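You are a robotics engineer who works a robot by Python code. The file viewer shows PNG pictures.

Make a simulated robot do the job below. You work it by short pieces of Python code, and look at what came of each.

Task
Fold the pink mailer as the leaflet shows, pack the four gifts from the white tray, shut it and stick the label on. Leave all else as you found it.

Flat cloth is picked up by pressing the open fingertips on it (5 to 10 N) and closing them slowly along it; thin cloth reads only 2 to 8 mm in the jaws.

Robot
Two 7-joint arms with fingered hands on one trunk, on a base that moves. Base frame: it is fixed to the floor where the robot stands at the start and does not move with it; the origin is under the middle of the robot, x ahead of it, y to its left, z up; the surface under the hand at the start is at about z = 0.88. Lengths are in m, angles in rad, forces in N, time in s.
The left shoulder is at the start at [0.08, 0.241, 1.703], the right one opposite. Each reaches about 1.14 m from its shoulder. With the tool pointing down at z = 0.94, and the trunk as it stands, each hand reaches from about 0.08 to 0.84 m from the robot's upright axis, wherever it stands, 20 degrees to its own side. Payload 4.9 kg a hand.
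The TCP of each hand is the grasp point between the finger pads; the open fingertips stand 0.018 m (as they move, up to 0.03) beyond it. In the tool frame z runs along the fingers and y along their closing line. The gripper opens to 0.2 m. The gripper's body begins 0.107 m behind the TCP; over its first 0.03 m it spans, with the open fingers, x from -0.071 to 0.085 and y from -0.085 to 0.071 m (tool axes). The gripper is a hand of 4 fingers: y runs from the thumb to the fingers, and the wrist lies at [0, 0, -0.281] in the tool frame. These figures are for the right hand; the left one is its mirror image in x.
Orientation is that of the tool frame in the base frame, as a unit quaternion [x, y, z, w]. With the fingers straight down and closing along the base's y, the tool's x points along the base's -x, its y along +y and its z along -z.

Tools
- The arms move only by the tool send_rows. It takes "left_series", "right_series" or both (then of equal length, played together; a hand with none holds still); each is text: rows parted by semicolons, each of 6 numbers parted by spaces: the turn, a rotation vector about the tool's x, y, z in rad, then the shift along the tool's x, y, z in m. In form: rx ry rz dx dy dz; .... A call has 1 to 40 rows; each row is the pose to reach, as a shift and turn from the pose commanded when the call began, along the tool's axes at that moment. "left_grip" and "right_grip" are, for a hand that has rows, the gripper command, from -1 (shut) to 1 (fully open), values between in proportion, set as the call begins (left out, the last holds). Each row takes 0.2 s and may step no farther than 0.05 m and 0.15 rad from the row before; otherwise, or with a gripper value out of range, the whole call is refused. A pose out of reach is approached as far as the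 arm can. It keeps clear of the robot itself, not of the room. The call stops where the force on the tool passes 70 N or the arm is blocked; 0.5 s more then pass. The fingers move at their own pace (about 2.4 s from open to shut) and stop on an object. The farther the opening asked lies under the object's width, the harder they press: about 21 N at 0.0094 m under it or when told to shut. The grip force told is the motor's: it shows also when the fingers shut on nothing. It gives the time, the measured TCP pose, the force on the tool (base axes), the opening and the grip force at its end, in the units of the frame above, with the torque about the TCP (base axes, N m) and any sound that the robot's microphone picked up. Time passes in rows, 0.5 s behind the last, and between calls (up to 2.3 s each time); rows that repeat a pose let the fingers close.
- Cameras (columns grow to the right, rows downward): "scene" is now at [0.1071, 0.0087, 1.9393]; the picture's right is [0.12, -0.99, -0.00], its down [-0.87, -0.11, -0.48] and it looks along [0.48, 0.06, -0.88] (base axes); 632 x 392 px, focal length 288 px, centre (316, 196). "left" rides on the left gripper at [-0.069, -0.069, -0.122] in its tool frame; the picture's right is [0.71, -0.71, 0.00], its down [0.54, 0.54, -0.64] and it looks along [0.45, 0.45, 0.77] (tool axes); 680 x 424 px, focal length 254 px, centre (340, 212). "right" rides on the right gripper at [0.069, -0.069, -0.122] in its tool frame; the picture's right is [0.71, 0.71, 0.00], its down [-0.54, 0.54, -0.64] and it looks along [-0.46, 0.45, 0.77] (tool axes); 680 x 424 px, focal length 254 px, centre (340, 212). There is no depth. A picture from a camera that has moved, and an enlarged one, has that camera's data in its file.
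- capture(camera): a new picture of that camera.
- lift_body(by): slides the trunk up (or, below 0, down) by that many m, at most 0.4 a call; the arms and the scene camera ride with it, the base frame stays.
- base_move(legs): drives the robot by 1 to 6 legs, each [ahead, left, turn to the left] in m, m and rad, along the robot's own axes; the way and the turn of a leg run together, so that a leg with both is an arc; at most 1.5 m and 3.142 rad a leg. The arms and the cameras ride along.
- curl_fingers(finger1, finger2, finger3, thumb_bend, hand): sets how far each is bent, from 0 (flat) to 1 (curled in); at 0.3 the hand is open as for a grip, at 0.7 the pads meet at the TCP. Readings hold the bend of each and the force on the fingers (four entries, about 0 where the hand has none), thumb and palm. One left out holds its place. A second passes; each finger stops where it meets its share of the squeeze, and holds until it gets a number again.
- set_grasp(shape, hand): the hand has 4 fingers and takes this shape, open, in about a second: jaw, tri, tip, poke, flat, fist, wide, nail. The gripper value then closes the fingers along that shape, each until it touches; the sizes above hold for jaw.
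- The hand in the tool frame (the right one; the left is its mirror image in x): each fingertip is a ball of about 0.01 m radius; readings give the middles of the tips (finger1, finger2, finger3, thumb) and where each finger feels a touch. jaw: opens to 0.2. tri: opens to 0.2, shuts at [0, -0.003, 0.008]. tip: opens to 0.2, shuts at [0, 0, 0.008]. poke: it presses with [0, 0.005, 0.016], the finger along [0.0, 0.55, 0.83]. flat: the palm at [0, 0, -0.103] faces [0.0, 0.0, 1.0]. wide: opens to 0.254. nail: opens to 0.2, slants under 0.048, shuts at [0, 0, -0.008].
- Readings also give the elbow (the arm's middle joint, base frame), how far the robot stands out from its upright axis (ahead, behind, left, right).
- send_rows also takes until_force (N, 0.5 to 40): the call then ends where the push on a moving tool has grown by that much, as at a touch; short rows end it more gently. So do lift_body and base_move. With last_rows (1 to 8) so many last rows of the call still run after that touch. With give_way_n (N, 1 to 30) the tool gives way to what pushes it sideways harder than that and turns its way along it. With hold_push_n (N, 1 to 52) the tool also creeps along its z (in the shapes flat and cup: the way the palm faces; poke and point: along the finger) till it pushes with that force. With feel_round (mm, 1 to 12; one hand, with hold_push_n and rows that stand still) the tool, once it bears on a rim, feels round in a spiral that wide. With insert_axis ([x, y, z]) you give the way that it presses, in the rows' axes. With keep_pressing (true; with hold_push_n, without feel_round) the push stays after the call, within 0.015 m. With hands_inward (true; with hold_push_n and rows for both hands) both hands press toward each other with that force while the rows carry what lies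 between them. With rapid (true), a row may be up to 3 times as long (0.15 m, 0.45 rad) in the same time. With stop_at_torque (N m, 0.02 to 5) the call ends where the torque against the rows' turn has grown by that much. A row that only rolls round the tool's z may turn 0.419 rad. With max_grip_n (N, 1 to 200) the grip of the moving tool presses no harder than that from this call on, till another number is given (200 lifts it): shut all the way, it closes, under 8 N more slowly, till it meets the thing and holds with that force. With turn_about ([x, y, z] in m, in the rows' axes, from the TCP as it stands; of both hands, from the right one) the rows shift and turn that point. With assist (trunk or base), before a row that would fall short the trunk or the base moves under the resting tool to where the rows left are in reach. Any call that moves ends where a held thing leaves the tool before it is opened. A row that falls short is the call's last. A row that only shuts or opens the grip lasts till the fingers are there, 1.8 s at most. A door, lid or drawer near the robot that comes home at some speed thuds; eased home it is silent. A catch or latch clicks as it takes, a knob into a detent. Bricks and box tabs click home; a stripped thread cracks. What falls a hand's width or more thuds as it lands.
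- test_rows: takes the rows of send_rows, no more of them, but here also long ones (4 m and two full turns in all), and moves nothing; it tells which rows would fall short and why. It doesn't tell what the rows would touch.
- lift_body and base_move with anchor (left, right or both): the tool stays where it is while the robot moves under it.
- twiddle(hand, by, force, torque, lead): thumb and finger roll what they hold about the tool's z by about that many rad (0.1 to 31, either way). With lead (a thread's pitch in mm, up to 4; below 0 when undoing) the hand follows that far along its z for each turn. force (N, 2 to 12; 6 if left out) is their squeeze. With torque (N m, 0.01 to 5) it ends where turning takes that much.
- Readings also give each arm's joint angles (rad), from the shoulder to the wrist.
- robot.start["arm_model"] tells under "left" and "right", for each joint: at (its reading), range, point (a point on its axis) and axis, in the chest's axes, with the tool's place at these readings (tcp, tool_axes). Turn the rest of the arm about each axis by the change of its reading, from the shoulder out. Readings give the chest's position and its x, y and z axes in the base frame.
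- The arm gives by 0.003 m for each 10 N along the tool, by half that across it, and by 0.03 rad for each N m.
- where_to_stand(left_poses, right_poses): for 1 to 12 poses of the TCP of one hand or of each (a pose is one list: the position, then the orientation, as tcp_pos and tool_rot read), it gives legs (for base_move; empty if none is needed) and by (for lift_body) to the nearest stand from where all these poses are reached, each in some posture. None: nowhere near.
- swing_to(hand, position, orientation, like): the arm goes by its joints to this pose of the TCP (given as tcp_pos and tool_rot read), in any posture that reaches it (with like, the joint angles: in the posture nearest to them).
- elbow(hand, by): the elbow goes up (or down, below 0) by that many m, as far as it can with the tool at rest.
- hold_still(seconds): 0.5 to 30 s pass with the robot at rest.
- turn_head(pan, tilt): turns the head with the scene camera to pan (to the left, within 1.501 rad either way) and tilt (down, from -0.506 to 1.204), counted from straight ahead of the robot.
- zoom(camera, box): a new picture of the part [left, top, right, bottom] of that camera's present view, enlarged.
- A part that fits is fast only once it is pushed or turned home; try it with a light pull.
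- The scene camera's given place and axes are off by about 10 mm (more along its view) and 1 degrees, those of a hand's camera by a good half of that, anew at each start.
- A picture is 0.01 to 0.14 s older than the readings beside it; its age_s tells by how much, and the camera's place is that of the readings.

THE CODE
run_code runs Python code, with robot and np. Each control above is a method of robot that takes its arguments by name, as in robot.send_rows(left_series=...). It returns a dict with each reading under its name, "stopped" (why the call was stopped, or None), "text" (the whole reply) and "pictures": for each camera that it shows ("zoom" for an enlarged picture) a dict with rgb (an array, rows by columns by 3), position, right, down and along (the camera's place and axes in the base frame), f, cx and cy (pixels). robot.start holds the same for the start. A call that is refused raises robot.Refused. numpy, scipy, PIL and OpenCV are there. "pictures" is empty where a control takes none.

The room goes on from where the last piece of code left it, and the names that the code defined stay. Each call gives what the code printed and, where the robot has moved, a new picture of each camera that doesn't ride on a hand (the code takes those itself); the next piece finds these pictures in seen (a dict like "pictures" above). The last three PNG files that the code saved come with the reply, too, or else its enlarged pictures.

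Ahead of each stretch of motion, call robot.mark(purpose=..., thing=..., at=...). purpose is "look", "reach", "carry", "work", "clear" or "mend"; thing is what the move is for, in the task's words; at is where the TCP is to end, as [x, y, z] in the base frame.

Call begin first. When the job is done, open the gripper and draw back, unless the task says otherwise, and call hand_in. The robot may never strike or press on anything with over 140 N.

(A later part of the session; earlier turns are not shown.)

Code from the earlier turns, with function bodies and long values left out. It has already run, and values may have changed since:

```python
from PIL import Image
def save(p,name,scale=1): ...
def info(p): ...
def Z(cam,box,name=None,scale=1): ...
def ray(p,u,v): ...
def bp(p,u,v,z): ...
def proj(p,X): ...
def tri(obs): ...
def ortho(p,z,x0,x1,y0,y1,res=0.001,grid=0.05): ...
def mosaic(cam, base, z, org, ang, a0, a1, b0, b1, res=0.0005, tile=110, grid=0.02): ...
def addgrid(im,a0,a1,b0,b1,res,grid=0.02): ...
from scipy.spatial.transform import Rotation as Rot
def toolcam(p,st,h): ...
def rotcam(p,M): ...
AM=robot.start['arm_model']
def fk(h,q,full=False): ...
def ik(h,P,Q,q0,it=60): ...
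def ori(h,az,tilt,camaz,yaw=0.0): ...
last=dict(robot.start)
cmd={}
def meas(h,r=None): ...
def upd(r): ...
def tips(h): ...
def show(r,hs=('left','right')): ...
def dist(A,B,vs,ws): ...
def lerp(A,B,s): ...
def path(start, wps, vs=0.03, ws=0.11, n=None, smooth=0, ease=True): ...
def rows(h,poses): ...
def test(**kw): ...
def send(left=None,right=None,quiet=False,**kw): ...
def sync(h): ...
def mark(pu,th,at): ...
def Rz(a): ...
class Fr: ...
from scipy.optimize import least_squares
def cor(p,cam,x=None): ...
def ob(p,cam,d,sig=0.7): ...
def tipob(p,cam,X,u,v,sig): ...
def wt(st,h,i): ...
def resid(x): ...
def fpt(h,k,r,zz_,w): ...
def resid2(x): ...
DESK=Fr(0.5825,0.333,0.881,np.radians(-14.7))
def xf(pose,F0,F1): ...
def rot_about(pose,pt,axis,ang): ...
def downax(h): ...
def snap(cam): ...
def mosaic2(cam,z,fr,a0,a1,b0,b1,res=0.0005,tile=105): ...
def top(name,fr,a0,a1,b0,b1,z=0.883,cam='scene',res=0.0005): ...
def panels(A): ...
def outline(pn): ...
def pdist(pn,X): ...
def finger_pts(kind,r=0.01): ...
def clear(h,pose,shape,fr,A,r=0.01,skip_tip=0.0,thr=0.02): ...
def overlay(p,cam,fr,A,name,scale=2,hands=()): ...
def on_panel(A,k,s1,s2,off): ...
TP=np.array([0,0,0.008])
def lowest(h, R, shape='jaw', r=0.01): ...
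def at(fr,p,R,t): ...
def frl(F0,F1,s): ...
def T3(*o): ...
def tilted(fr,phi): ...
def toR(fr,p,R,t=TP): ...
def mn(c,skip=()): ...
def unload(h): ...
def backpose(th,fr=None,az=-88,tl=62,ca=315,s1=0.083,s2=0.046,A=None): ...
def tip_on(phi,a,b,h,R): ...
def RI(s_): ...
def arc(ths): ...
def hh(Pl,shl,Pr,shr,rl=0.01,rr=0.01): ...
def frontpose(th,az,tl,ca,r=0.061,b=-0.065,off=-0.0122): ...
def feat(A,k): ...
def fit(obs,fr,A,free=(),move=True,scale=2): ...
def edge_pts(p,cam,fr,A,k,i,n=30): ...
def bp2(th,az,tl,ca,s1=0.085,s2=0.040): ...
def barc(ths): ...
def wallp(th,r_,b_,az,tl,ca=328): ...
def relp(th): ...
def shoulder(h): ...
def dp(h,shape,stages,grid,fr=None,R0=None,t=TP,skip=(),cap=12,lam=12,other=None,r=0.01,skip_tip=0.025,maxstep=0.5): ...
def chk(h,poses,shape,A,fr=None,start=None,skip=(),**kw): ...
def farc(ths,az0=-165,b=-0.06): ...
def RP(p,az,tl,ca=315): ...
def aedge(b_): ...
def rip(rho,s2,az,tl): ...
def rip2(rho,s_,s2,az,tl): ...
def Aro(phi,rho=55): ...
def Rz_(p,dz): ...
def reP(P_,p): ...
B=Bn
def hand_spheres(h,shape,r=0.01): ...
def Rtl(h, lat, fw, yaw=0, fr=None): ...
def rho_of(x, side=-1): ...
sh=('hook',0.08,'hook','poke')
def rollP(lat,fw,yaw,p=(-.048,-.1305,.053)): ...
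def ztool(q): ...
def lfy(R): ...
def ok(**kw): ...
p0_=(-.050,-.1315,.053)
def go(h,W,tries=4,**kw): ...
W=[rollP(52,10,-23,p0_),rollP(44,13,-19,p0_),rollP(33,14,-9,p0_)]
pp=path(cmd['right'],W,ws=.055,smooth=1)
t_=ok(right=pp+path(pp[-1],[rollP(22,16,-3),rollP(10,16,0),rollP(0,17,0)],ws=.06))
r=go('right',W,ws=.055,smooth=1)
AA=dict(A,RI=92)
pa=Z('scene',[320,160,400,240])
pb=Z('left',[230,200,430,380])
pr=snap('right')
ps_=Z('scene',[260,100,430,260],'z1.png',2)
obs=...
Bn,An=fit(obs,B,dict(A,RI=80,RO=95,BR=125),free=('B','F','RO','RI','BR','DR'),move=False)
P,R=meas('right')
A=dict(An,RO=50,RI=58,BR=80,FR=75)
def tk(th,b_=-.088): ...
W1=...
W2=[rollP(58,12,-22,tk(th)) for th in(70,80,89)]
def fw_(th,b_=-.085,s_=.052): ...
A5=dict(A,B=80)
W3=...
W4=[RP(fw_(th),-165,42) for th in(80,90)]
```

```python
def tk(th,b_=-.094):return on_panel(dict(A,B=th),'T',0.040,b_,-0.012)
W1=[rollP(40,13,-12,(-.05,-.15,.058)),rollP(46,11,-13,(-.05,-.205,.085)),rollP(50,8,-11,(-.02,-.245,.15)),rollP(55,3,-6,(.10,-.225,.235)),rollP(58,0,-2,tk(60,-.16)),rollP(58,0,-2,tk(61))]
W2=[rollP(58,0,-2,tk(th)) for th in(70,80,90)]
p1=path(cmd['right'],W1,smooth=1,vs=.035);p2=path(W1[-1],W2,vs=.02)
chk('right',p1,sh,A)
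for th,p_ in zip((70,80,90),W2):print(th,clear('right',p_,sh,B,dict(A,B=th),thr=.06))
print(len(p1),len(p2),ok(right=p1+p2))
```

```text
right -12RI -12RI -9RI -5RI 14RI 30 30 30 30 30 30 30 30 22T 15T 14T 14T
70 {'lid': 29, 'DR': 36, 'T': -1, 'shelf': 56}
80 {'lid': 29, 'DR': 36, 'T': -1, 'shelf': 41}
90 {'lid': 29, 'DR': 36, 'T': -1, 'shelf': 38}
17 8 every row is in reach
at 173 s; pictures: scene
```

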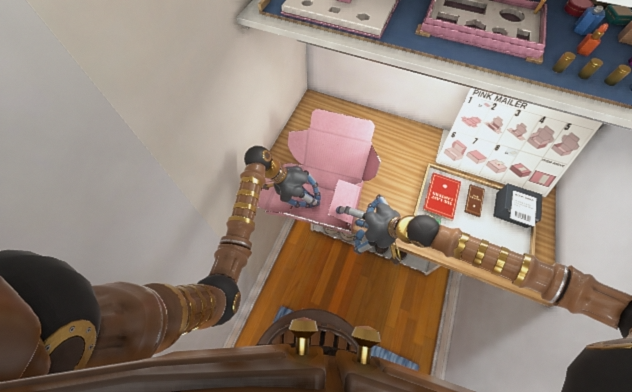

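```python
def sim_arm(h,poses,q=None):
    c=np.array(last['chest position']);ax=np.array(last['chest axes']).T
    q=np.array(last[h+'_joint angles'] if q is None else q,float);out=[]
    for P,R in poses:
        q,e,pts=ik(h,ax.T@(P-c),ax.T@R,q,it=14);out.append((q.copy(),e,pts@ax.T+c))
    return out
print('elbow now',DESK.l(np.array(last['right_elbow'])).round(3))
for q,e,pts in sim_arm('right',p1+p2)[::2]:print(q.round(2),round(e,3),DESK.l(pts[3]).round(3),DESK.l(pts[5]).round(3))
Image.fromarray(seen['scene']['rgb']).resize((1264,784),Image.BICUBIC).save('z1.png')
```

```text
elbow now [-0.162 -0.965  0.442]
[-1.68 -0.85  0.81  1.97  0.58 -0.68 -0.37] 0.0 [-0.229 -0.971  0.407] [-0.061 -0.613  0.284]
[-1.47 -0.87  0.8   1.97  0.94 -0.59 -0.76] 0.0 [-0.291 -1.001  0.413] [-0.052 -0.687  0.284]
[-1.34 -0.85  0.93  1.98  1.28 -0.75 -1.09] 0.0 [-0.328 -1.004  0.409] [-0.019 -0.743  0.316]
[-1.36 -0.73  1.16  1.93  1.39 -1.02 -1.18] 0.0 [-0.319 -0.969  0.379] [ 0.039 -0.761  0.352]
[-1.56 -0.64  1.45  1.82  1.45 -1.19 -1.18] 0.0 [-0.266 -0.932  0.363] [ 0.109 -0.755  0.383]
[-1.82 -0.69  1.64  1.66  1.56 -1.21 -1.2 ] 0.0 [-0.195 -0.918  0.382] [ 0.179 -0.738  0.396]
[-1.85 -0.84  1.63  1.45  1.77 -1.08 -1.29] 0.167 [-0.165 -0.953  0.427] [ 0.225 -0.816  0.385]
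[-1.85 -0.9   1.6   1.35  1.88 -1.02 -1.33] 0.295 [-0.156 -0.967  0.447] [ 0.238 -0.859  0.377]
[-1.85 -0.89  1.59  1.39  1.84 -0.96 -1.26] 0.341 [-0.158 -0.964  0.443] [ 0.233 -0.842  0.378]
[-1.85 -0.88  1.59  1.47  1.79 -0.97 -1.2 ] 0.295 [-0.16  -0.961  0.438] [ 0.225 -0.812  0.392]
[-1.85 -0.84  1.59  1.58  1.71 -1.   -1.13] 0.23 [-0.165 -0.953  0.427] [ 0.208 -0.771  0.407]
[-1.85 -0.79  1.58  1.68  1.63 -1.04 -1.06] 0.161 [-0.173 -0.939  0.409] [ 0.184 -0.727  0.417]
[-1.85 -0.73  1.58  1.76  1.56 -1.08 -1.02] 0.106 [-0.183 -0.923  0.392] [ 0.162 -0.694  0.422]
at 173 s; pictures: z1.png
```

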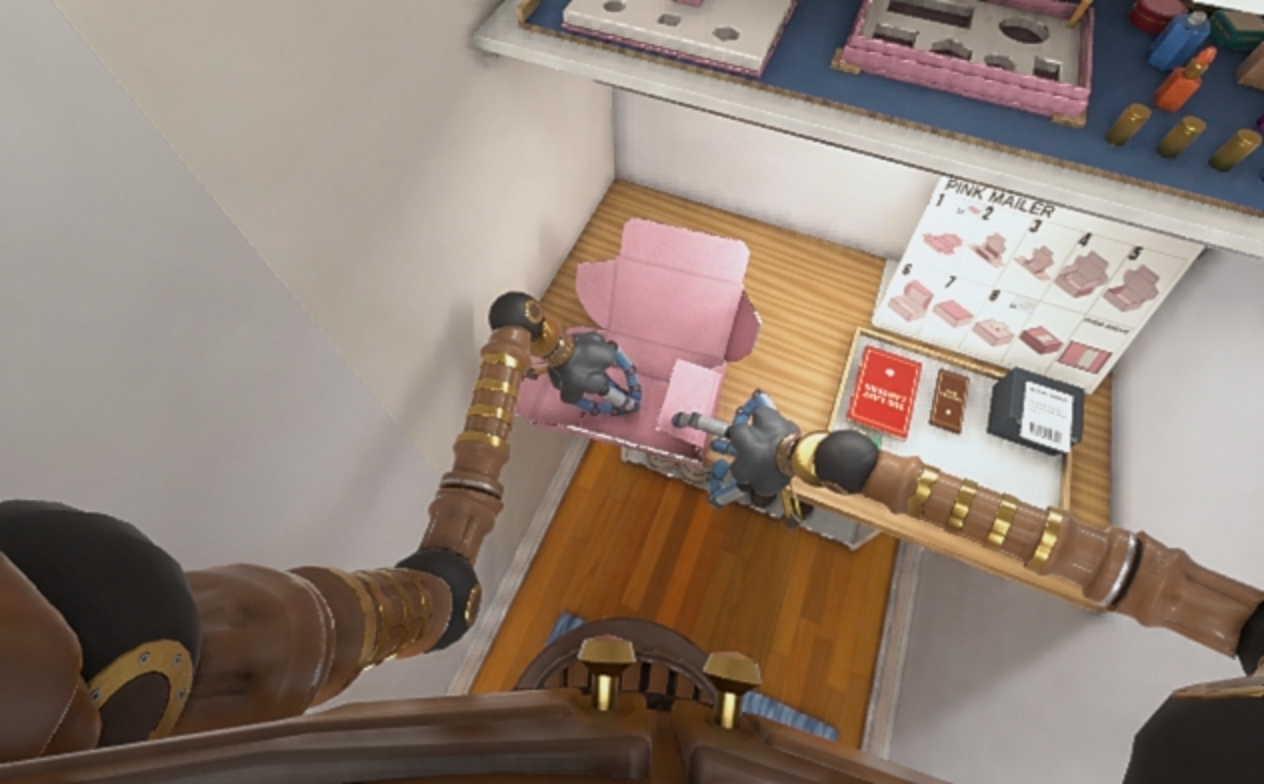

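```python
W1=[rollP(39,13,-12,(-.05,-.148,.064)),rollP(44,11,-13,(-.05,-.198,.088)),rollP(47,8,-11,(-.03,-.222,.15))]
mark('mend','pink mailer: stand the back wall upright',B.w(tk(61)))
r=go('right',W1,vs=.025,smooth=1)
print(DESK.l(np.array(last['right_elbow'])).round(3))
pa=Z('scene',[320,160,400,240]);overlay(pa,'scene',B,A,'o1.png')
pb=Z('left',[230,200,430,380]);overlay(pb,'left',B,A,'o2.png')
ps_=Z('scene',[260,100,430,260]);overlay(ps_,'scene',B,A,'o3.png')
```

```text
t 174.8 stopped: None
  | right joints allow a turn about the tool's z of: [4.189, -2.269]
  | the right forearm leant on something, up to 43 N
  | hardest press of base, trunk or arm so far: 42 N
  right tcp [0.4841, -0.1799, 1.0368] F [-0.4, 0.7, -0.5] M [0.0, 0.01, 0.02] w 0.0427 ff [0.1, 0.0, 0.0, 0.0, 0.1, 0.0] q [-1.609, -1.133, 0.862, 2.051, 1.276, -0.466, -0.798] elb [0.1009, -0.6274, 1.3908] dcmd [ 3.5  8.1 -1.1]
[-0.222 -1.051  0.51 ]
at 175 s; hardest press of base, trunk or arm so far: 42 N; pictures: scene, o1.png, o2.png, o3.png
```

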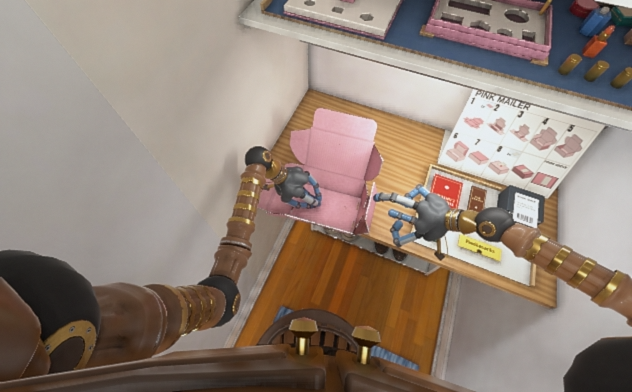

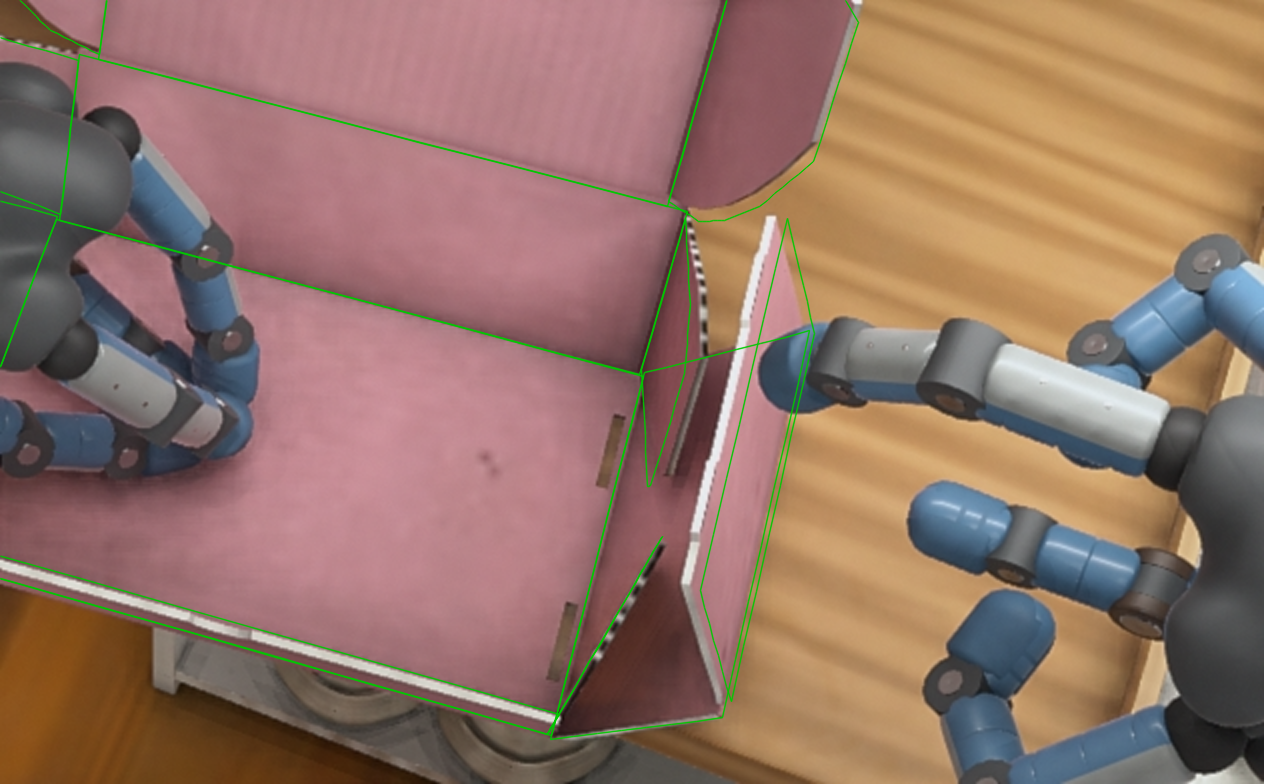

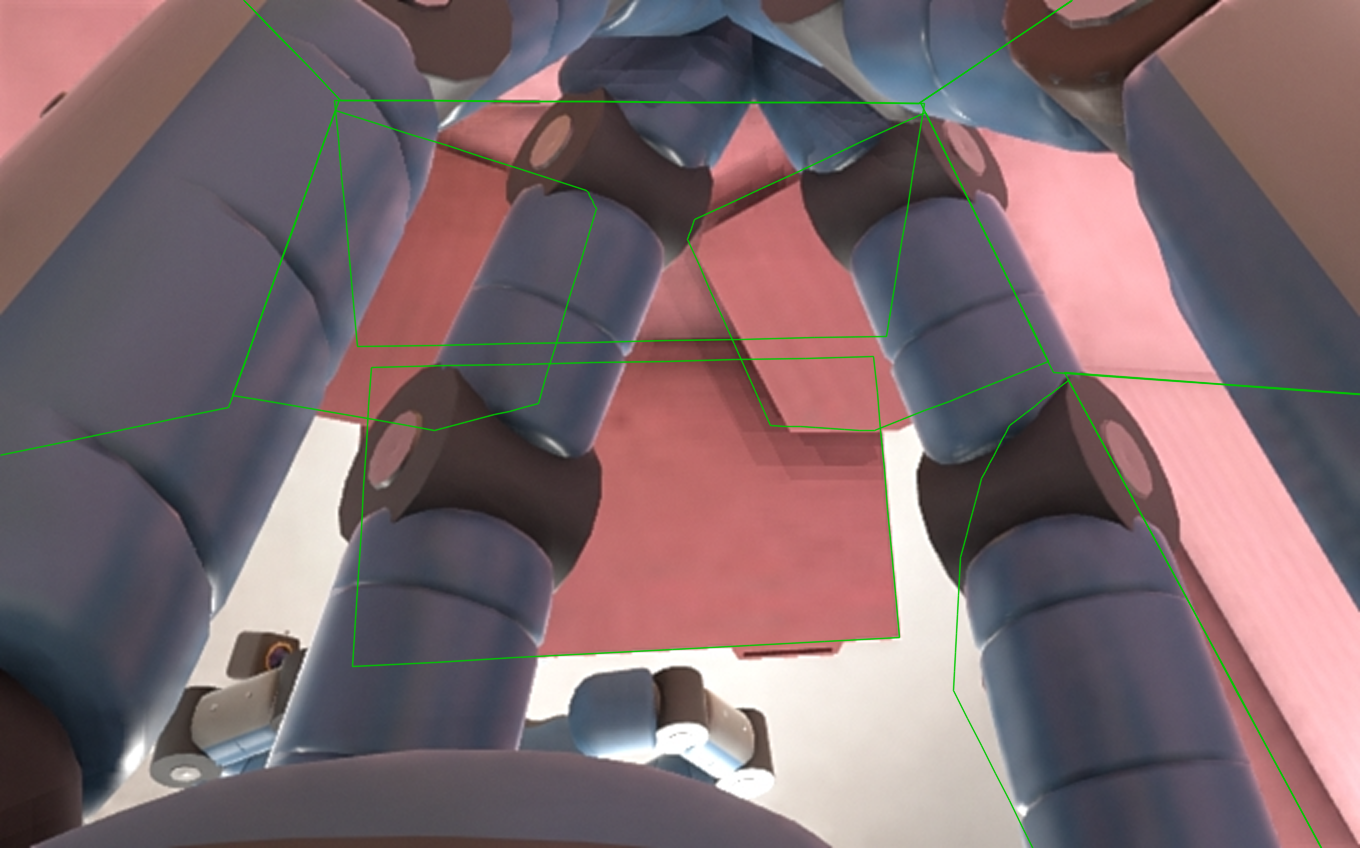

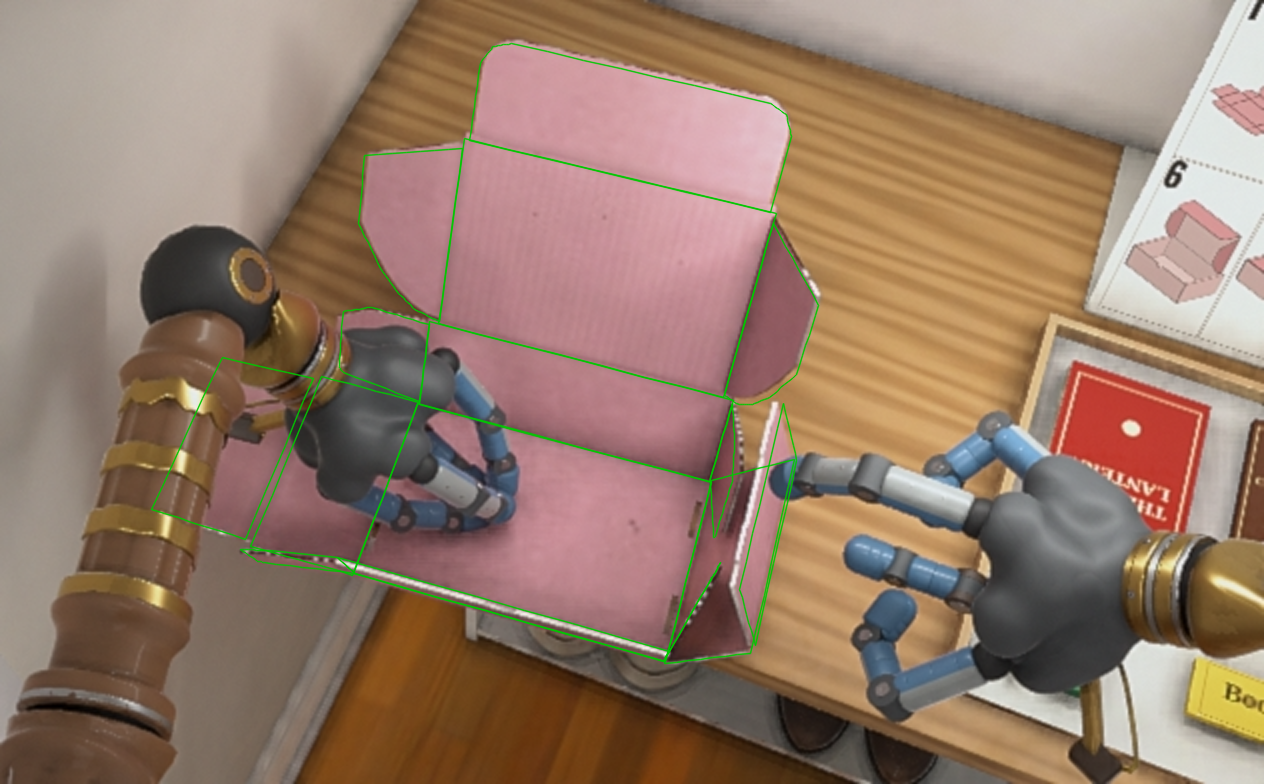

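```python
mark('mend','take the right elbow off the wall',cmd['right'][0])
r=upd(robot.elbow(hand='right',by=-0.19));show(r)
print(DESK.l(np.array(last['right_elbow'])).round(3),last['robot x, y, heading'],last['chest position'])
```

```text
t 175.6 stopped: stopped (right hand): the arm was blocked (forearm on something outside); the commanded pose is now the measured one
  | right hand out of reach, approached as far as the arm can: row 1
  | the right forearm leant on something, up to 59 N
  | hardest press of base, trunk or arm so far: 50 N
  | stops so far: 1
  | stopped (right hand): the arm was blocked (forearm on something outside); the commanded pose is now the measured one
  left tcp [0.5627, 0.0771, 0.902] F [1.0, -0.4, 5.6] M [-0.01, 0.0, 0.0] w 0.0 ff [0.1, 0.1, 0.0, 0.1, 0.0, 0.0] q [-0.105, 0.115, 0.108, 1.473, 0.639, -1.583, -2.402] elb [0.1442, 0.2437, 1.1646] dcmd [ 3.   0.1 -0.8]
  right tcp [0.482, -0.1797, 1.0372] F [-0.1, 0.0, 0.3] M [-0.01, 0.01, 0.06] w 0.0427 ff [0.1, 0.0, 0.0, 0.0, 0.0, 0.0] q [-1.607, -1.131, 0.864, 2.054, 1.276, -0.473, -0.801] elb [0.0979, -0.6254, 1.3886] dcmd [ 1.4  8.3 -0.7]
[-0.226 -1.05   0.508] [-0.029, 0.0073, 0.002] [-0.0208, 0.0107, 1.6038]
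at 176 s; hardest press of base, trunk or arm so far: 50 N; pictures: scene
```

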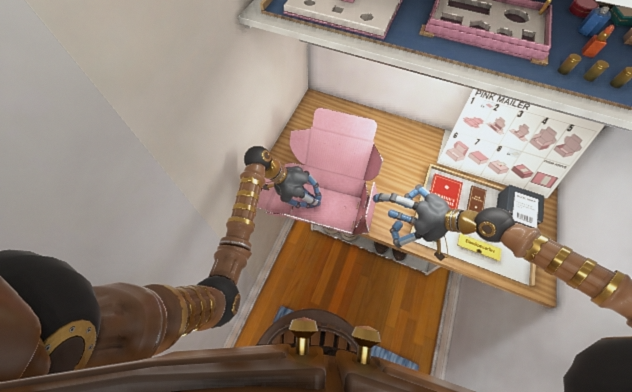

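```python
sync('right')
q,e,pts=sim_arm('right',[cmd['right']])[0]
L1_=np.linalg.norm(pts[3]-pts[1]);L2_=np.linalg.norm(pts[5]-pts[3]);print(L1_,L2_,DESK.l(pts).round(3))
def elb_max(h,P):
    S=DESK.l(shoulder(h));Wr=DESK.l(P[0]-P[1][:,2]*0.281);d=np.linalg.norm(Wr-S);n=(Wr-S)/d
    x=(L1_**2-L2_**2+d*d)/(2*d);r=np.sqrt(max(L1_**2-x*x,0));c=S+x*n;ext=r*np.sqrt(1-n[1]**2)
    return round(-c[1]+ext,3) if h=='right' else round(-c[1]-ext,3)
print(elb_max('right',cmd['right']),B.l(cmd['right'][0]+cmd['right'][1]@TP))
W1=[rollP(40,5,-8,(.0,-.205,.165)),rollP(40,2,-5,(.06,-.205,.20)),rollP(46,0,-3,(.14,-.205,.235))]
p1=path(cmd['right'],W1,smooth=1,vs=.03)
print([elb_max('right',p_) for p_ in p1]);chk('right',p1,sh,A)
print([elb_max('right',p_) for p_ in [rollP(58,0,-2,tk(60,-.16)),rollP(58,0,-2,tk(61)),rollP(58,0,-2,tk(90)),rollP(60,0,-10,(-.05,-.2,.05))]])
print(ok(right=p1))
```

```text
0.44910829791522605 0.41484207040528764 [[-3.660e-01 -6.780e-01  8.340e-01]
 [-3.670e-01 -6.780e-01  7.230e-01]
 [-3.510e-01 -7.860e-01  6.450e-01]
 [-2.840e-01 -1.019e+00  4.430e-01]
 [-1.840e-01 -9.390e-01  3.910e-01]
 [-1.000e-02 -7.230e-01  3.470e-01]
 [ 1.000e-03 -6.730e-01  2.990e-01]]
1.046 [-0.03000554 -0.21357689  0.14927367]
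[np.float64(1.038), np.float64(1.028), np.float64(1.018), np.float64(1.009), np.float64(1.001), np.float64(0.991), np.float64(0.982), np.float64(0.976)]
right 30 30 30 30 30 28shelf 20shelf 18shelf
[np.float64(0.893), np.float64(0.864), np.float64(0.955), np.float64(1.005)]
every row is in reach
at 176 s; hardest press of base, trunk or arm so far: 50 N; pictures: scene
```

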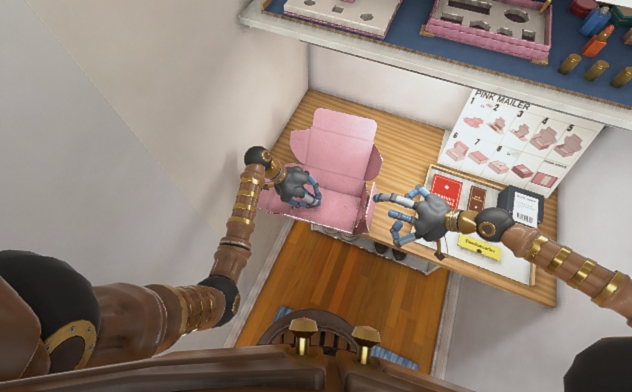

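```python
W1=[rollP(40,5,-8,(.0,-.205,.162)),rollP(42,1,-4,(.08,-.200,.19))]
p1=path(cmd['right'],W1,smooth=1,vs=.03)
print([elb_max('right',p_) for p_ in p1]);chk('right',p1,sh,A)
r=send(right=p1)
print(DESK.l(np.array(last['right_elbow'])).round(3),last['robot x, y, heading'],last['chest position'])
if r['stopped'] is None:
    r=upd(robot.elbow(hand='right',by=-0.25));show(r)
    print(DESK.l(np.array(last['right_elbow'])).round(3),last['robot x, y, heading'],last['chest position'])
```

```text
[np.float64(1.039), np.float64(1.028), np.float64(1.017), np.float64(1.008), np.float64(0.999), np.float64(0.992)]
right 30 30 30 30 30 30
t 176.4 stopped: stopped in row 2 (right hand): the arm was blocked (forearm on something outside); the commanded pose is now the measured one
  | right joints allow a turn about the tool's z of: [4.189, -2.269]
  | the right forearm leant on something, up to 39 N
  | hardest press of base, trunk or arm so far: 50 N
  | stops so far: 2
  | stopped in row 2 (right hand): the arm was blocked (forearm on something outside); the commanded pose is now the measured one
  right tcp [0.4846, -0.18, 1.0397] F [-0.6, 1.1, -0.4] M [-0.03, 0.01, 0.01] w 0.0427 ff [0.1, 0.1, 0.0, 0.0, 0.0, 0.0] q [-1.611, -1.124, 0.878, 2.053, 1.269, -0.492, -0.792] elb [0.1019, -0.6251, 1.3874] dcmd [0. 0. 0.]
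[-0.222 -1.049  0.506] [-0.0289, 0.0075, 0.002] [-0.0228, 0.0105, 1.6033]
at 176 s; hardest press of base, trunk or arm so far: 50 N; pictures: scene
```

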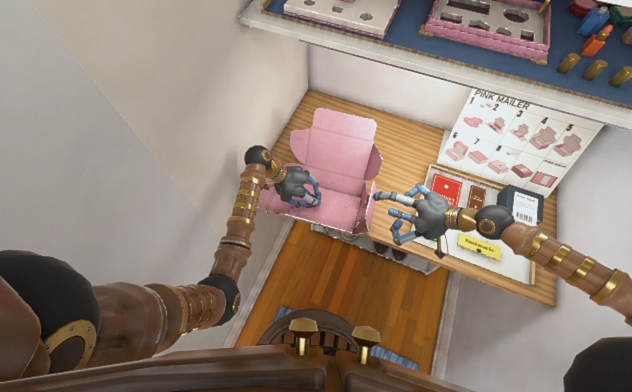

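```python
sync('right')
Wq=[rollP(43,4,-8,(-.005,-.185,.165)),rollP(42,1,-5,(.03,-.185,.185)),rollP(43,0,-4,(.06,-.192,.195)),rollP(44,0,-4,(.08,-.197,.20))]
print([round(dist(a_,b_,.05,.15),2) for a_,b_ in zip([cmd['right']]+Wq[:-1],Wq)],[elb_max('right',p_) for p_ in Wq]);chk('right',Wq,sh,A)
r=send(right=Wq)
print(DESK.l(np.array(last['right_elbow'])).round(3),last['robot x, y, heading'],last['chest position'])
```

```text
[np.float64(0.78), np.float64(0.82), np.float64(0.65), np.float64(0.42)] [np.float64(1.021), np.float64(1.005), np.float64(0.997), np.float64(0.993)]
right 30 30 30 30
t 178.2 stopped: None
  | right joints allow a turn about the tool's z of: [4.014, -1.92]
  | the right forearm leant on something, up to 27 N
  | hardest press of base, trunk or arm so far: 50 N
  | stops so far: 2
  right tcp [0.5923, -0.1848, 1.0868] F [0.4, 0.3, 1.0] M [-0.02, 0.04, 0.03] w 0.0427 ff [0.1, 0.1, 0.1, 0.0, 0.0, 0.0] q [-1.799, -0.853, 1.412, 1.805, 1.442, -1.114, -0.967] elb [0.1677, -0.5462, 1.3055] dcmd [-2.3 -3.9 -1.5]
[-0.178 -0.956  0.425] [-0.0287, 0.0074, 0.004] [-0.0221, 0.0044, 1.603]
at 178 s; hardest press of base, trunk or arm so far: 50 N; pictures: scene
```

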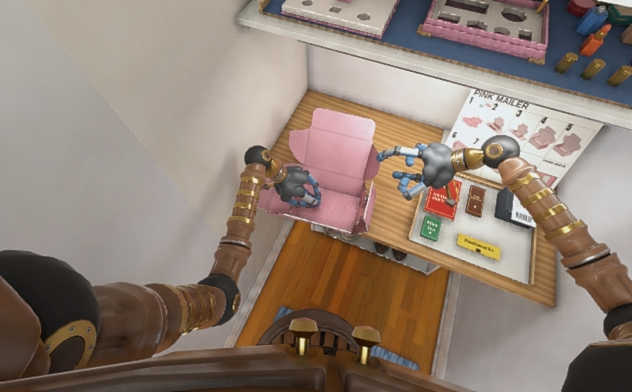

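```python
r=upd(robot.elbow(hand='right',by=-0.12));show(r)
print(DESK.l(np.array(last['right_elbow'])).round(3))
cmd['left']=unload('left')
mark('work','pink mailer: hold the base down',cmd['left'][0])
r=send(left=[cmd['left']]*6,hold_push_n=30,insert_axis=downax('left'),keep_pressing=True)
print(B.l(tips('left')).round(4),B.l(tips('right')).round(4),(meas('right')[0]-cmd['right'][0]).round(4))
ps_=Z('scene',[260,100,430,260]);overlay(ps_,'scene',B,A,'o3.png')
pl=snap('left');overlay(pl,'left',B,A,'o2.png')
```

```text
t 179.9 stopped: None
  | hardest press of base, trunk or arm so far: 50 N
  | stops so far: 2
  left tcp [0.563, 0.0743, 0.9036] F [0.4, 0.1, -0.2] M [0.0, -0.01, -0.01] w 0.0 ff [0.0, 0.0, 0.0, 0.0, 0.0, 0.0] q [-0.105, 0.12, 0.108, 1.466, 0.637, -1.585, -2.402] elb [0.1454, 0.2429, 1.1645] dcmd [ 3.3 -2.7  0.8]
  right tcp [0.5921, -0.1843, 1.0867] F [0.5, -0.5, -0.2] M [0.02, 0.02, -0.05] w 0.0427 ff [0.1, 0.1, 0.1, 0.0, 0.1, 0.0] q [-1.848, -0.398, 1.859, 1.803, 1.117, -1.583, -1.114] elb [0.1413, -0.4018, 1.1976] dcmd [-2.5 -3.4 -1.6]
[-0.24  -0.823  0.317]
t 181.3 stopped: None
  | left joints allow a turn about the tool's z of: [0.524, -5.411]
  | hardest press of base, trunk or arm so far: 50 N
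  | stops so far: 2
  left tcp [0.563, 0.075, 0.9017] F [-2.4, 1.9, 29.4] M [-0.15, 0.06, -0.02] w 0.0 ff [0.0, 0.0, 0.0, 0.1, 0.0, 0.0] q [-0.099, 0.131, 0.11, 1.442, 0.644, -1.576, -2.419] elb [0.1487, 0.2442, 1.1647] dcmd [0. 0. 0.]
[[-0.0022  0.0422  0.0111]
 [ 0.0043  0.0303  0.0167]
 [ 0.0165  0.0328  0.0174]
 [ 0.0112  0.0446  0.0124]] [[ 0.0423 -0.2304  0.2304]
 [ 0.0822 -0.1429  0.2525]
 [ 0.111  -0.2344  0.2305]
 [ 0.0796 -0.201   0.1968]] [-0.0016 -0.0036 -0.0029]
at 181 s; hardest press of base, trunk or arm so far: 50 N; pictures: scene, o3.png, o2.png
```

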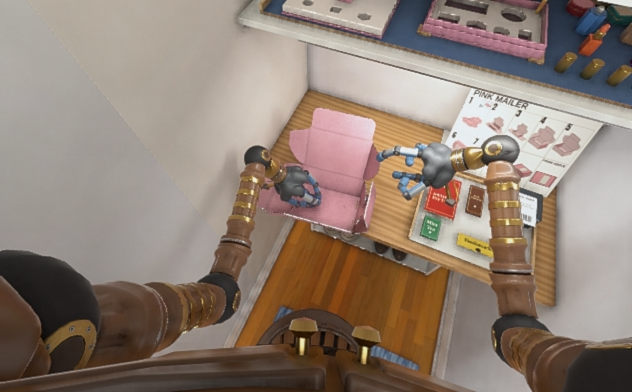

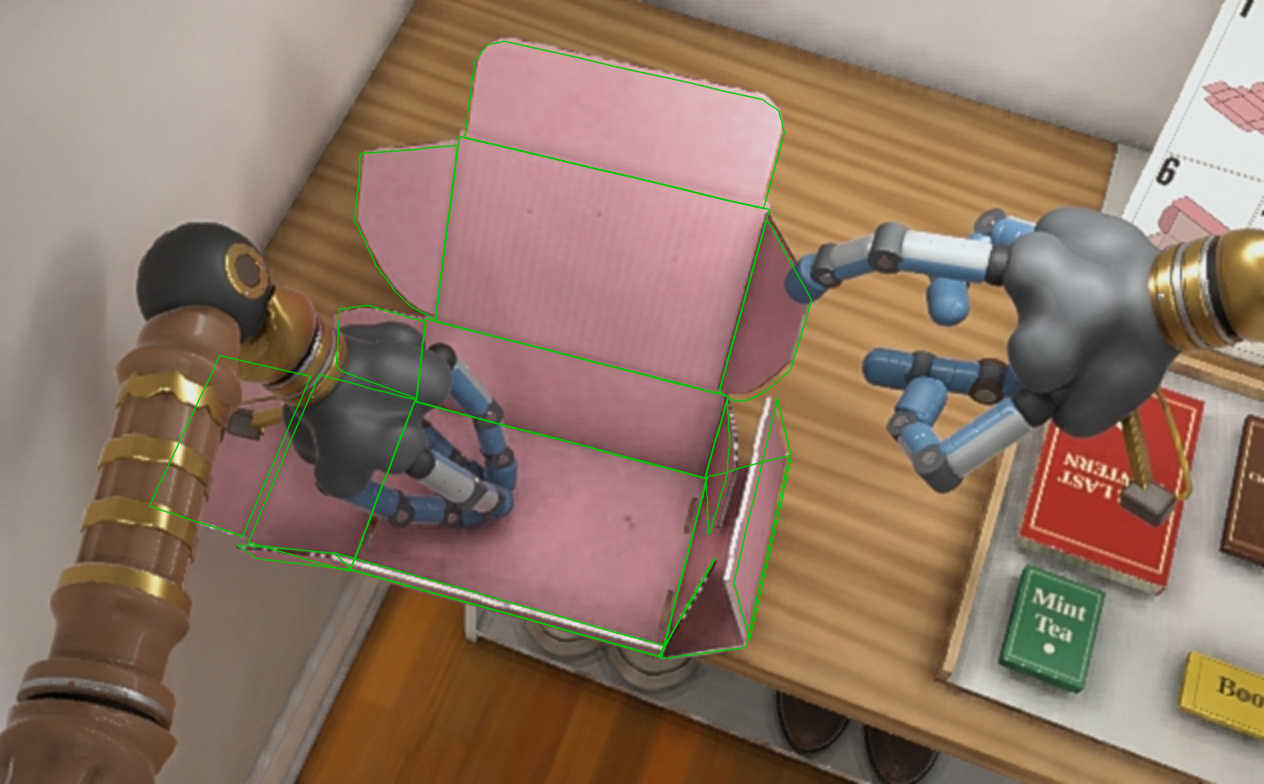

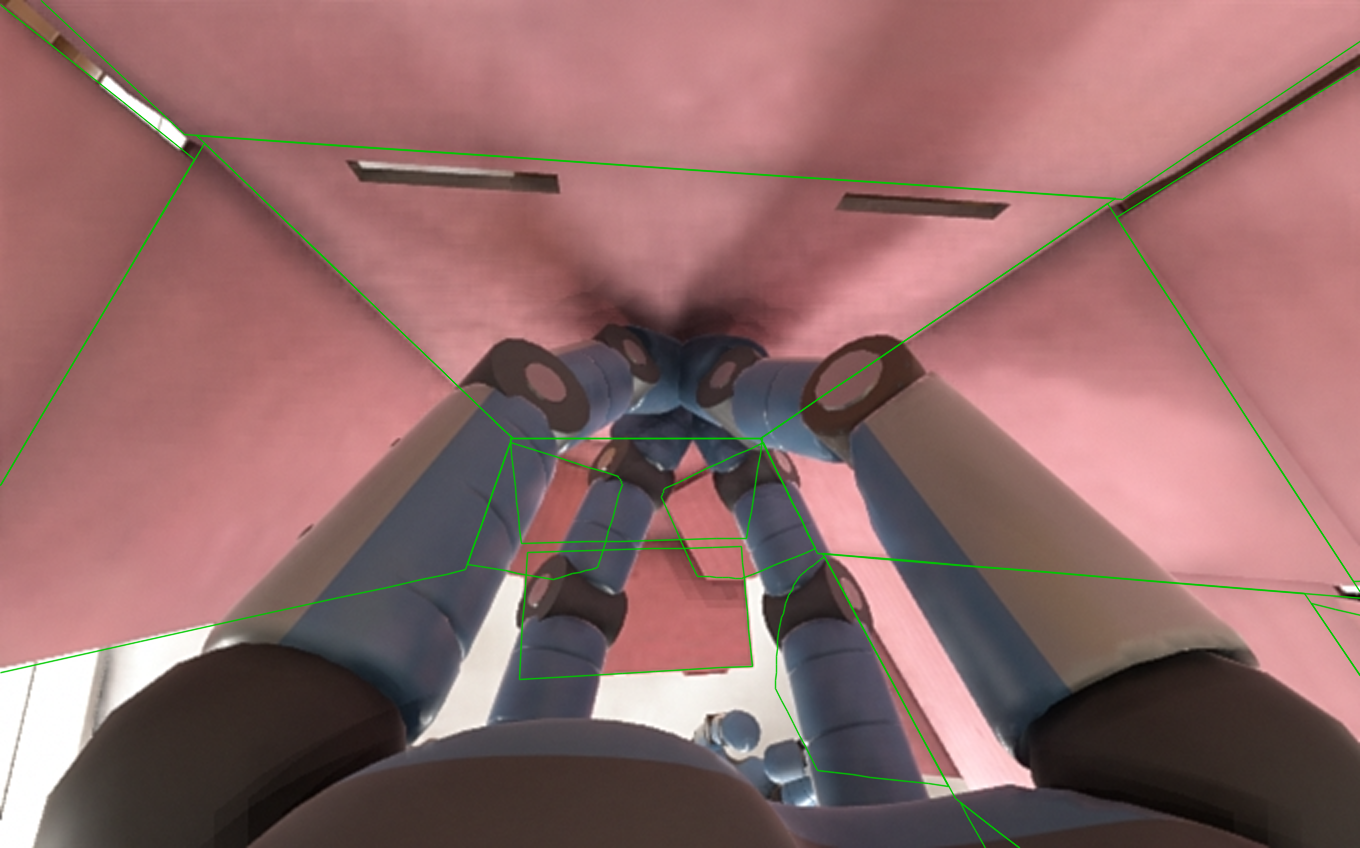

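```python
A.update(B=65,F=73,RO=52,RI=60,BR=73,FR=74)
W1=[rollP(52,0,-3,(.16,-.19,.232)),rollP(58,0,-2,tk(60,-.15)),rollP(58,0,-2,tk(60.5,-.092))]
W2=[rollP(58,0,-2,tk(th,-.092)) for th in(70,80,91)]
W3=[rollP(58,0,-2,tk(82,-.094)),rollP(58,0,-2,tk(75,-.105)),rollP(56,0,-3,tk(74,-.15))]
p1=path(cmd['right'],W1,smooth=1,vs=.035);p2=path(W1[-1],W2,vs=.022);p3=path(W2[-1],W3,vs=.025,smooth=1)
chk('right',p1,sh,A);print([elb_max('right',p_) for p_ in p1+p2])
allp=p1+p2+[p2[-1]]*6+p3
t_=ok(right=allp);print(len(allp),t_);assert 'every' in t_
mark('mend','pink mailer: stand the back wall upright',W2[-1][0])
r=send(right=allp)
print(DESK.l(np.array(last['right_elbow'])).round(3))
ps_=Z('scene',[260,100,430,260]);overlay(ps_,'scene',B,dict(A,B=79),'o3.png')
pl=snap('left');overlay(pl,'left',B,dict(A,B=79),'o2.png')
```

```text
right 30 30 30 30 19T 13T 12T 13T
[np.float64(0.989), np.float64(0.979), np.float64(0.963), np.float64(0.94), np.float64(0.912), np.float64(0.887), np.float64(0.871), np.float64(0.861), np.float64(0.87), np.float64(0.887), np.float64(0.902), np.float64(0.917), np.float64(0.93), np.float64(0.942), np.float64(0.953), np.float64(0.958)]
29 right hand would fall short: row 2, 3, 4, 5, 6, 7, 8, 9, 10, 11, 12, 13, 14, 15, 16, 17, 18, 19, 20, 21, 22, 23, 24, 25, 26, 27, 28, 29 (row 2: joint 
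Traceback (most recent call last):
  File "code109", line 8, in <module>
    t_=ok(right=allp);print(len(allp),t_);assert 'every' in t_
                                                 ^^^^^^^^^^^^^
AssertionError
at 181 s; hardest press of base, trunk or arm so far: 50 N; pictures: scene
```

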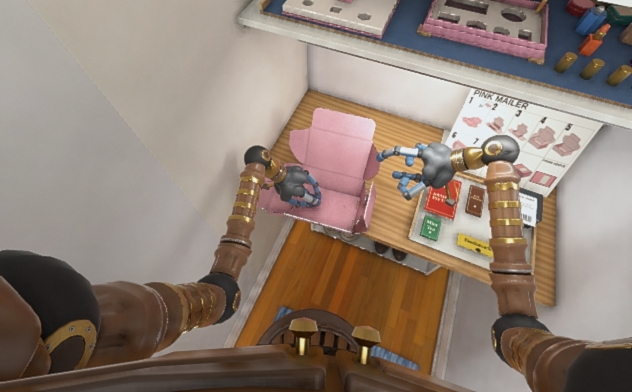

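```python
print(robot.test_rows(right_series=rows('right',allp))['text'][:500])
def Rroll(lat,fw,yaw,roll):return Rtl('right',lat,fw,yaw)@Rot.from_euler('z',roll,degrees=True).as_matrix()
for yaw,roll in((-20,0),(-30,0),(-30,-30),(-30,30),(-40,-40),(-40,40)):
    R=Rroll(58,0,yaw,roll)
    Wt=[toR(B,(.16,-.19,.235),Rroll(52,0,yaw*.7,roll*.7)),toR(B,tk(59,-.15),R),toR(B,tk(60,-.092),R),toR(B,tk(75,-.092),R),toR(B,tk(90,-.092),R)]
    print(yaw,roll,clear('right',Wt[2],sh,B,A,thr=.03),clear('right',Wt[4],sh,B,dict(A,B=90),thr=.03),robot.test_rows(right_series=rows('right',path(cmd['right'],Wt,vs=.035)))['text'].split('\n')[0][:260])
```

```text
right hand would fall short: row 2, 3, 4, 5, 6, 7, 8, 9, 10, 11, 12, 13, 14, 15, 16, 17, 18, 19, 20, 21, 22, 23, 24, 25, 26, 27, 28, 29 (row 2: joint 1 at its end (1 is at the shoulder); short by 0.017 m and 0.035 rad; another posture of the arm reaches the last pose; with assist the robot looks for a place from which the rows are in reach)
right fingertips at the last pose, as now bent (base frame): [[0.648, -0.176, 1.159], [0.7, -0.103, 1.199], [0.716, -0.191, 1.159], [0.691, -0.147, 1.133]]
-20 0 {'lid': 29, 'T': 6} {'lid': 28, 'T': -6} right hand would fall short: row 3, 4, 5, 6, 7, 8, 9, 10 (row 3: joint 1 at its end (1 is at the shoulder); short by 0.011 m and 0.035 rad; another posture of the arm reaches the last pose; with assist the robot looks for a place from which the rows are in rea
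-30 0 {'lid': 26, 'T': 6} {'lid': 27, 'T': -9} right hand would fall short: row 5, 6, 7, 8, 9, 10 (row 5: joint 1 at its end (1 is at the shoulder); short by 0.018 m and 0.035 rad; another posture of the arm reaches the last pose; with assist the robot looks for a place from which the rows are in reach)
-30 -30 {'lid': 12, 'DR': 9, 'T': -1} {'lid': 29, 'T': -5} right hand would fall short: row 5, 6, 7, 8, 9, 10 (row 5: joint 1 at its end (1 is at the shoulder); short by 0.022 m and 0.035 rad; another posture of the arm reaches the last pose; with assist the robot looks for a place from which the rows are in reach)
-30 30 {'lid': 18, 'DR': 25, 'T': 4} {'lid': 28, 'T': -12} right hand would fall short: row 8, 9, 10, 11, 12, 13 (row 8: joint 1 at its end (1 is at the shoulder); short by 0.017 m and 0.052 rad; another posture of the arm reaches the last pose; with assist the robot looks for a place from which the rows are in reach)
-40 -40 {'lid': 7, 'DR': 7, 'T': -7} {'lid': 29, 'T': -6} right hand would fall short: row 6, 7, 8, 9 (row 6: joint 1 at its end (1 is at the shoulder); short by 0.005 m and 0.017 rad; another posture of the arm reaches the last pose; with assist the robot looks for a place from which the rows are in reach)
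-40 40 {'lid': 14, 'DR': 19, 'T': -6} {'lid': 28, 'T': -11} right hand would fall short: row 12, 13, 14, 15 (row 12: joint 1 at its end (1 is at the shoulder); short by 0.012 m and 0.052 rad; another posture of the arm reaches the last pose; with assist the robot looks for a place from which the rows are in reach)
at 181 s; hardest press of base, trunk or arm so far: 50 N; pictures: scene
```

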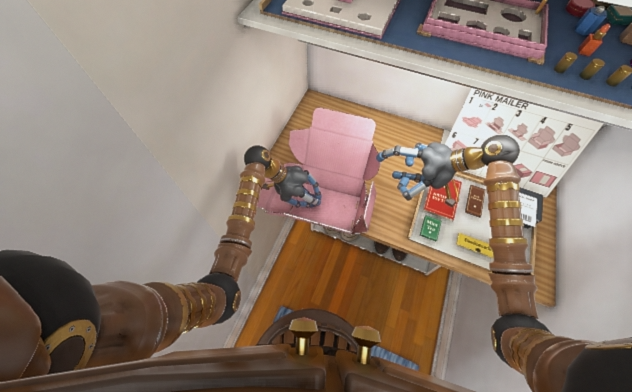

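```python
r=upd(robot.elbow(hand='right',by=0.10));show(r,['right'])
print(DESK.l(np.array(last['right_elbow'])).round(3))
p1=path(cmd['right'],W1,smooth=1,vs=.035)
allp=p1+p2+[p2[-1]]*6+p3
t_=robot.test_rows(right_series=rows('right',allp))['text'];print(t_[:400])
if t_.startswith('every'):
    mark('mend','pink mailer: stand the back wall upright',W2[-1][0])
    r=send(right=allp)
    print(DESK.l(np.array(last['right_elbow'])).round(3),r['left_force'])
    ps_=Z('scene',[260,100,430,260]);overlay(ps_,'scene',B,dict(A,B=79),'o3.png')
    pl=snap('left');overlay(pl,'left',B,dict(A,B=79),'o2.png')
```

```text
t 183.0 stopped: None
  | hardest press of base, trunk or arm so far: 50 N
  | stops so far: 2
  right tcp [0.5932, -0.1849, 1.0856] F [-0.2, 0.6, -0.2] M [0.0, 0.01, 0.01] w 0.0427 ff [0.1, 0.0, 0.0, 0.0, 0.0, 0.0] q [-1.798, -0.808, 1.447, 1.798, 1.41, -1.159, -0.976] elb [0.1655, -0.5366, 1.2893] dcmd [-1.4 -4.  -2.7]
[-0.183 -0.947  0.408]
right hand would fall short: row 2, 3, 4, 5, 6, 7, 8, 9, 10, 11, 12, 13, 14, 15, 16, 17, 18, 19, 20, 21, 22, 23, 24, 25, 26, 27, 28, 29 (row 2: joint 1 at its end (1 is at the shoulder); short by 0.017 m and 0.035 rad; another posture of the arm reaches the last pose; with assist the robot looks for a place from which the rows are in reach)
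right fingertips at the last pose, as now bent (base fram
at 183 s; hardest press of base, trunk or arm so far: 50 N; pictures: scene
```

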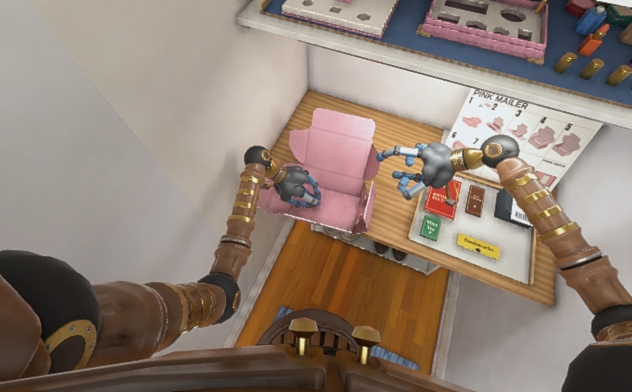

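```python
def ik_all(h,pose,n=60,seed=0):
    c=np.array(last['chest position']);ax=np.array(last['chest axes']).T;rg=np.array(AM[h]['range']);rs=np.random.RandomState(seed);out=[]
    P=ax.T@(pose[0]-c);Q=ax.T@pose[1]
    for i in range(n):
        q0=rs.uniform(rg[:,0]*.9,rg[:,1]*.9)
        def f(q):
            p,R=fk(h,q);return np.r_[p-P,.3*Rot.from_matrix(Q@R.T).as_rotvec(),1e-4*(q-q0)]
        s=least_squares(f,q0,bounds=(rg[:,0]+.01,rg[:,1]-.01),max_nfev=40)
        if np.linalg.norm(s.fun[:6])<2e-3:out.append((s.x,DESK.l(fk(h,s.x,True)[2][3]@ax.T+c)))
    return out
for nm,pose in(('tk60',W1[-1]),('now',cmd['right'])):
    print(nm)
    for q,e in sorted(ik_all('right',pose,40),key=lambda x:x[0][0]):print(q.round(2),e.round(2))
```

```text
tk60
[-0.52  1.06  1.69  1.23  2.85  1.91  1.  ] [-0.06 -0.44  0.5 ]
[-0.52  1.07  1.69  1.23  2.85  1.91  0.99] [-0.06 -0.44  0.5 ]
[-0.45  1.27  2.    1.23  2.47  1.8   0.78] [-0.03 -0.44  0.58]
[-0.44  0.71  1.09  1.23  0.38 -1.89 -1.73] [-0.11 -0.52  0.4 ]
[-0.39  0.66  0.96  1.23  0.48 -1.86 -1.67] [-0.12 -0.54  0.38]
[-0.38  0.65  0.95  1.23  0.49 -1.86 -1.67] [-0.12 -0.54  0.38]
[-0.33  0.62  0.84  1.23  0.57 -1.84 -1.62] [-0.12 -0.55  0.38]
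[-0.31  1.48  2.34  1.23  2.09  1.59  0.6 ] [ 0.02 -0.47  0.65]
[ 0.09  0.5   0.09  1.23  0.97 -1.64 -1.43] [-0.12 -0.65  0.35]
[ 0.13  0.5   0.03  1.23  1.   -1.63 -1.41] [-0.12 -0.65  0.35]
[ 0.31  0.51 -0.25  1.23 -2.02  1.55  1.77] [-0.12 -0.69  0.35]
[ 0.4   0.52 -0.4   1.23  1.19 -1.5  -1.35] [-0.11 -0.71  0.36]
[ 0.4   0.52 -0.41  1.23 -1.95  1.5   1.79] [-0.11 -0.71  0.36]
[ 0.46  0.54 -0.5   1.23 -1.91  1.47  1.81] [-0.11 -0.72  0.36]
[ 0.49  0.55 -0.56  1.23  1.26 -1.45 -1.33] [-0.11 -0.72  0.36]
[ 0.51  1.57 -2.56  1.23  0.61  0.72  0.81] [ 0.07 -0.77  0.69]
[ 0.51  0.56 -0.59  1.23 -1.86  1.43  1.82] [-0.11 -0.73  0.36]
[ 0.57  1.52 -2.43  1.23 -2.74 -0.67 -2.21] [ 0.06 -0.8   0.67]
[ 0.69  0.66 -0.96  1.23 -1.66  1.28  1.85] [-0.09 -0.78  0.38]
[ 0.75  1.3  -2.04  1.23 -0.38  0.67  1.41] [ 0.03 -0.85  0.59]
[ 0.79  0.79 -1.25  1.23 -1.45  1.13  1.84] [-0.07 -0.82  0.42]
[ 0.8   1.19 -1.87  1.23 -0.7   0.74  1.59] [ 0.   -0.86  0.55]
[ 0.81  1.14 -1.8   1.23 -0.81  0.78  1.65] [-0.   -0.86  0.53]
[ 0.82  1.1  -1.74  1.23  2.24 -0.82 -1.45] [-0.01 -0.86  0.51]
[ 0.83  0.97 -1.56  1.23 -1.15  0.93  1.78] [-0.04 -0.85  0.47]
now
[-1.86 -0.99  1.32  1.78  1.55 -0.96 -0.95] [-0.14 -0.98  0.47]
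[-1.86 -0.98  1.32  1.78 -1.59  0.96  2.19] [-0.14 -0.98  0.47]
[-1.85 -0.97  1.33  1.78  1.54 -0.98 -0.95] [-0.15 -0.98  0.46]
[-1.83 -0.49  1.75  1.78  1.19 -1.48 -1.07] [-0.23 -0.85  0.33]
[-1.8  -0.68  1.56  1.78  1.32 -1.29 -1.  ] [-0.2  -0.91  0.37]
[-0.7   1.12  1.92  1.78  2.53  2.    0.63] [-0.11 -0.38  0.52]
[-0.7   1.12  1.92  1.78  2.53  2.    0.63] [-0.11 -0.38  0.52]
[-0.6   1.33  2.09  1.78  2.28  1.83  0.44] [-0.06 -0.38  0.6 ]
[-0.5   0.26  0.91  1.78  0.61 -2.   -1.47] [-0.24 -0.61  0.3 ]
[-0.5   0.26  0.91  1.78  0.61 -2.   -1.47] [-0.24 -0.61  0.3 ]
[-0.49  1.48  2.24  1.78  2.11  1.67  0.32] [-0.02 -0.41  0.66]
[-0.34  0.22  0.71  1.78  0.68 -1.96 -1.42] [-0.25 -0.63  0.29]
[-0.33  1.65  2.45  1.78  1.93  1.44  0.21] [ 0.02 -0.46  0.73]
[-0.24  1.72  2.56  1.78  1.84  1.33  0.17] [ 0.03 -0.49  0.76]
[ 0.08  0.18  0.21  1.78  0.78 -1.9  -1.34] [-0.25 -0.67  0.29]
[ 0.1   0.18  0.19  1.78  0.78 -1.89 -1.34] [-0.25 -0.67  0.29]
[ 0.11  0.18  0.18  1.78 -2.36  1.89  1.8 ] [-0.25 -0.68  0.29]
[ 0.25  0.18  0.02  1.78 -2.33  1.87  1.82] [-0.25 -0.68  0.29]
[ 0.42  0.18 -0.17  1.78  0.84 -1.85 -1.3 ] [-0.25 -0.7   0.29]
[ 0.47  0.18 -0.23  1.78  0.85 -1.84 -1.29] [-0.25 -0.7   0.29]
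[ 0.49  0.18 -0.26  1.78  0.85 -1.84 -1.28] [-0.25 -0.7   0.29]
[ 0.51  0.18 -0.28  1.78 -2.29  1.84  1.86] [-0.25 -0.7   0.29]
[ 0.6   0.19 -0.38  1.78  0.87 -1.82 -1.27] [-0.25 -0.71  0.29]
[ 0.92  0.23 -0.76  1.78  0.94 -1.76 -1.22] [-0.25 -0.74  0.29]
[ 0.97  1.55 -2.32  1.78  2.51 -0.32 -1.46] [-0.01 -0.95  0.69]
[ 1.07  0.28 -0.97  1.78 -2.14  1.7   1.96] [-0.24 -0.77  0.3 ]
[ 1.16  1.27 -2.04  1.78 -1.31  0.63  2.13] [-0.08 -0.99  0.57]
[ 1.19  1.22 -2.    1.78 -1.37  0.69  2.16] [-0.09 -1.    0.55]
[ 1.22  1.15 -1.95  1.78 -1.44  0.77  2.18] [-0.11 -0.99  0.53]
[ 1.24  1.12 -1.92  1.78  1.66 -0.81 -0.96] [-0.12 -0.99  0.51]
at 183 s; hardest press of base, trunk or arm so far: 50 N; pictures: none, as the robot has not moved
```

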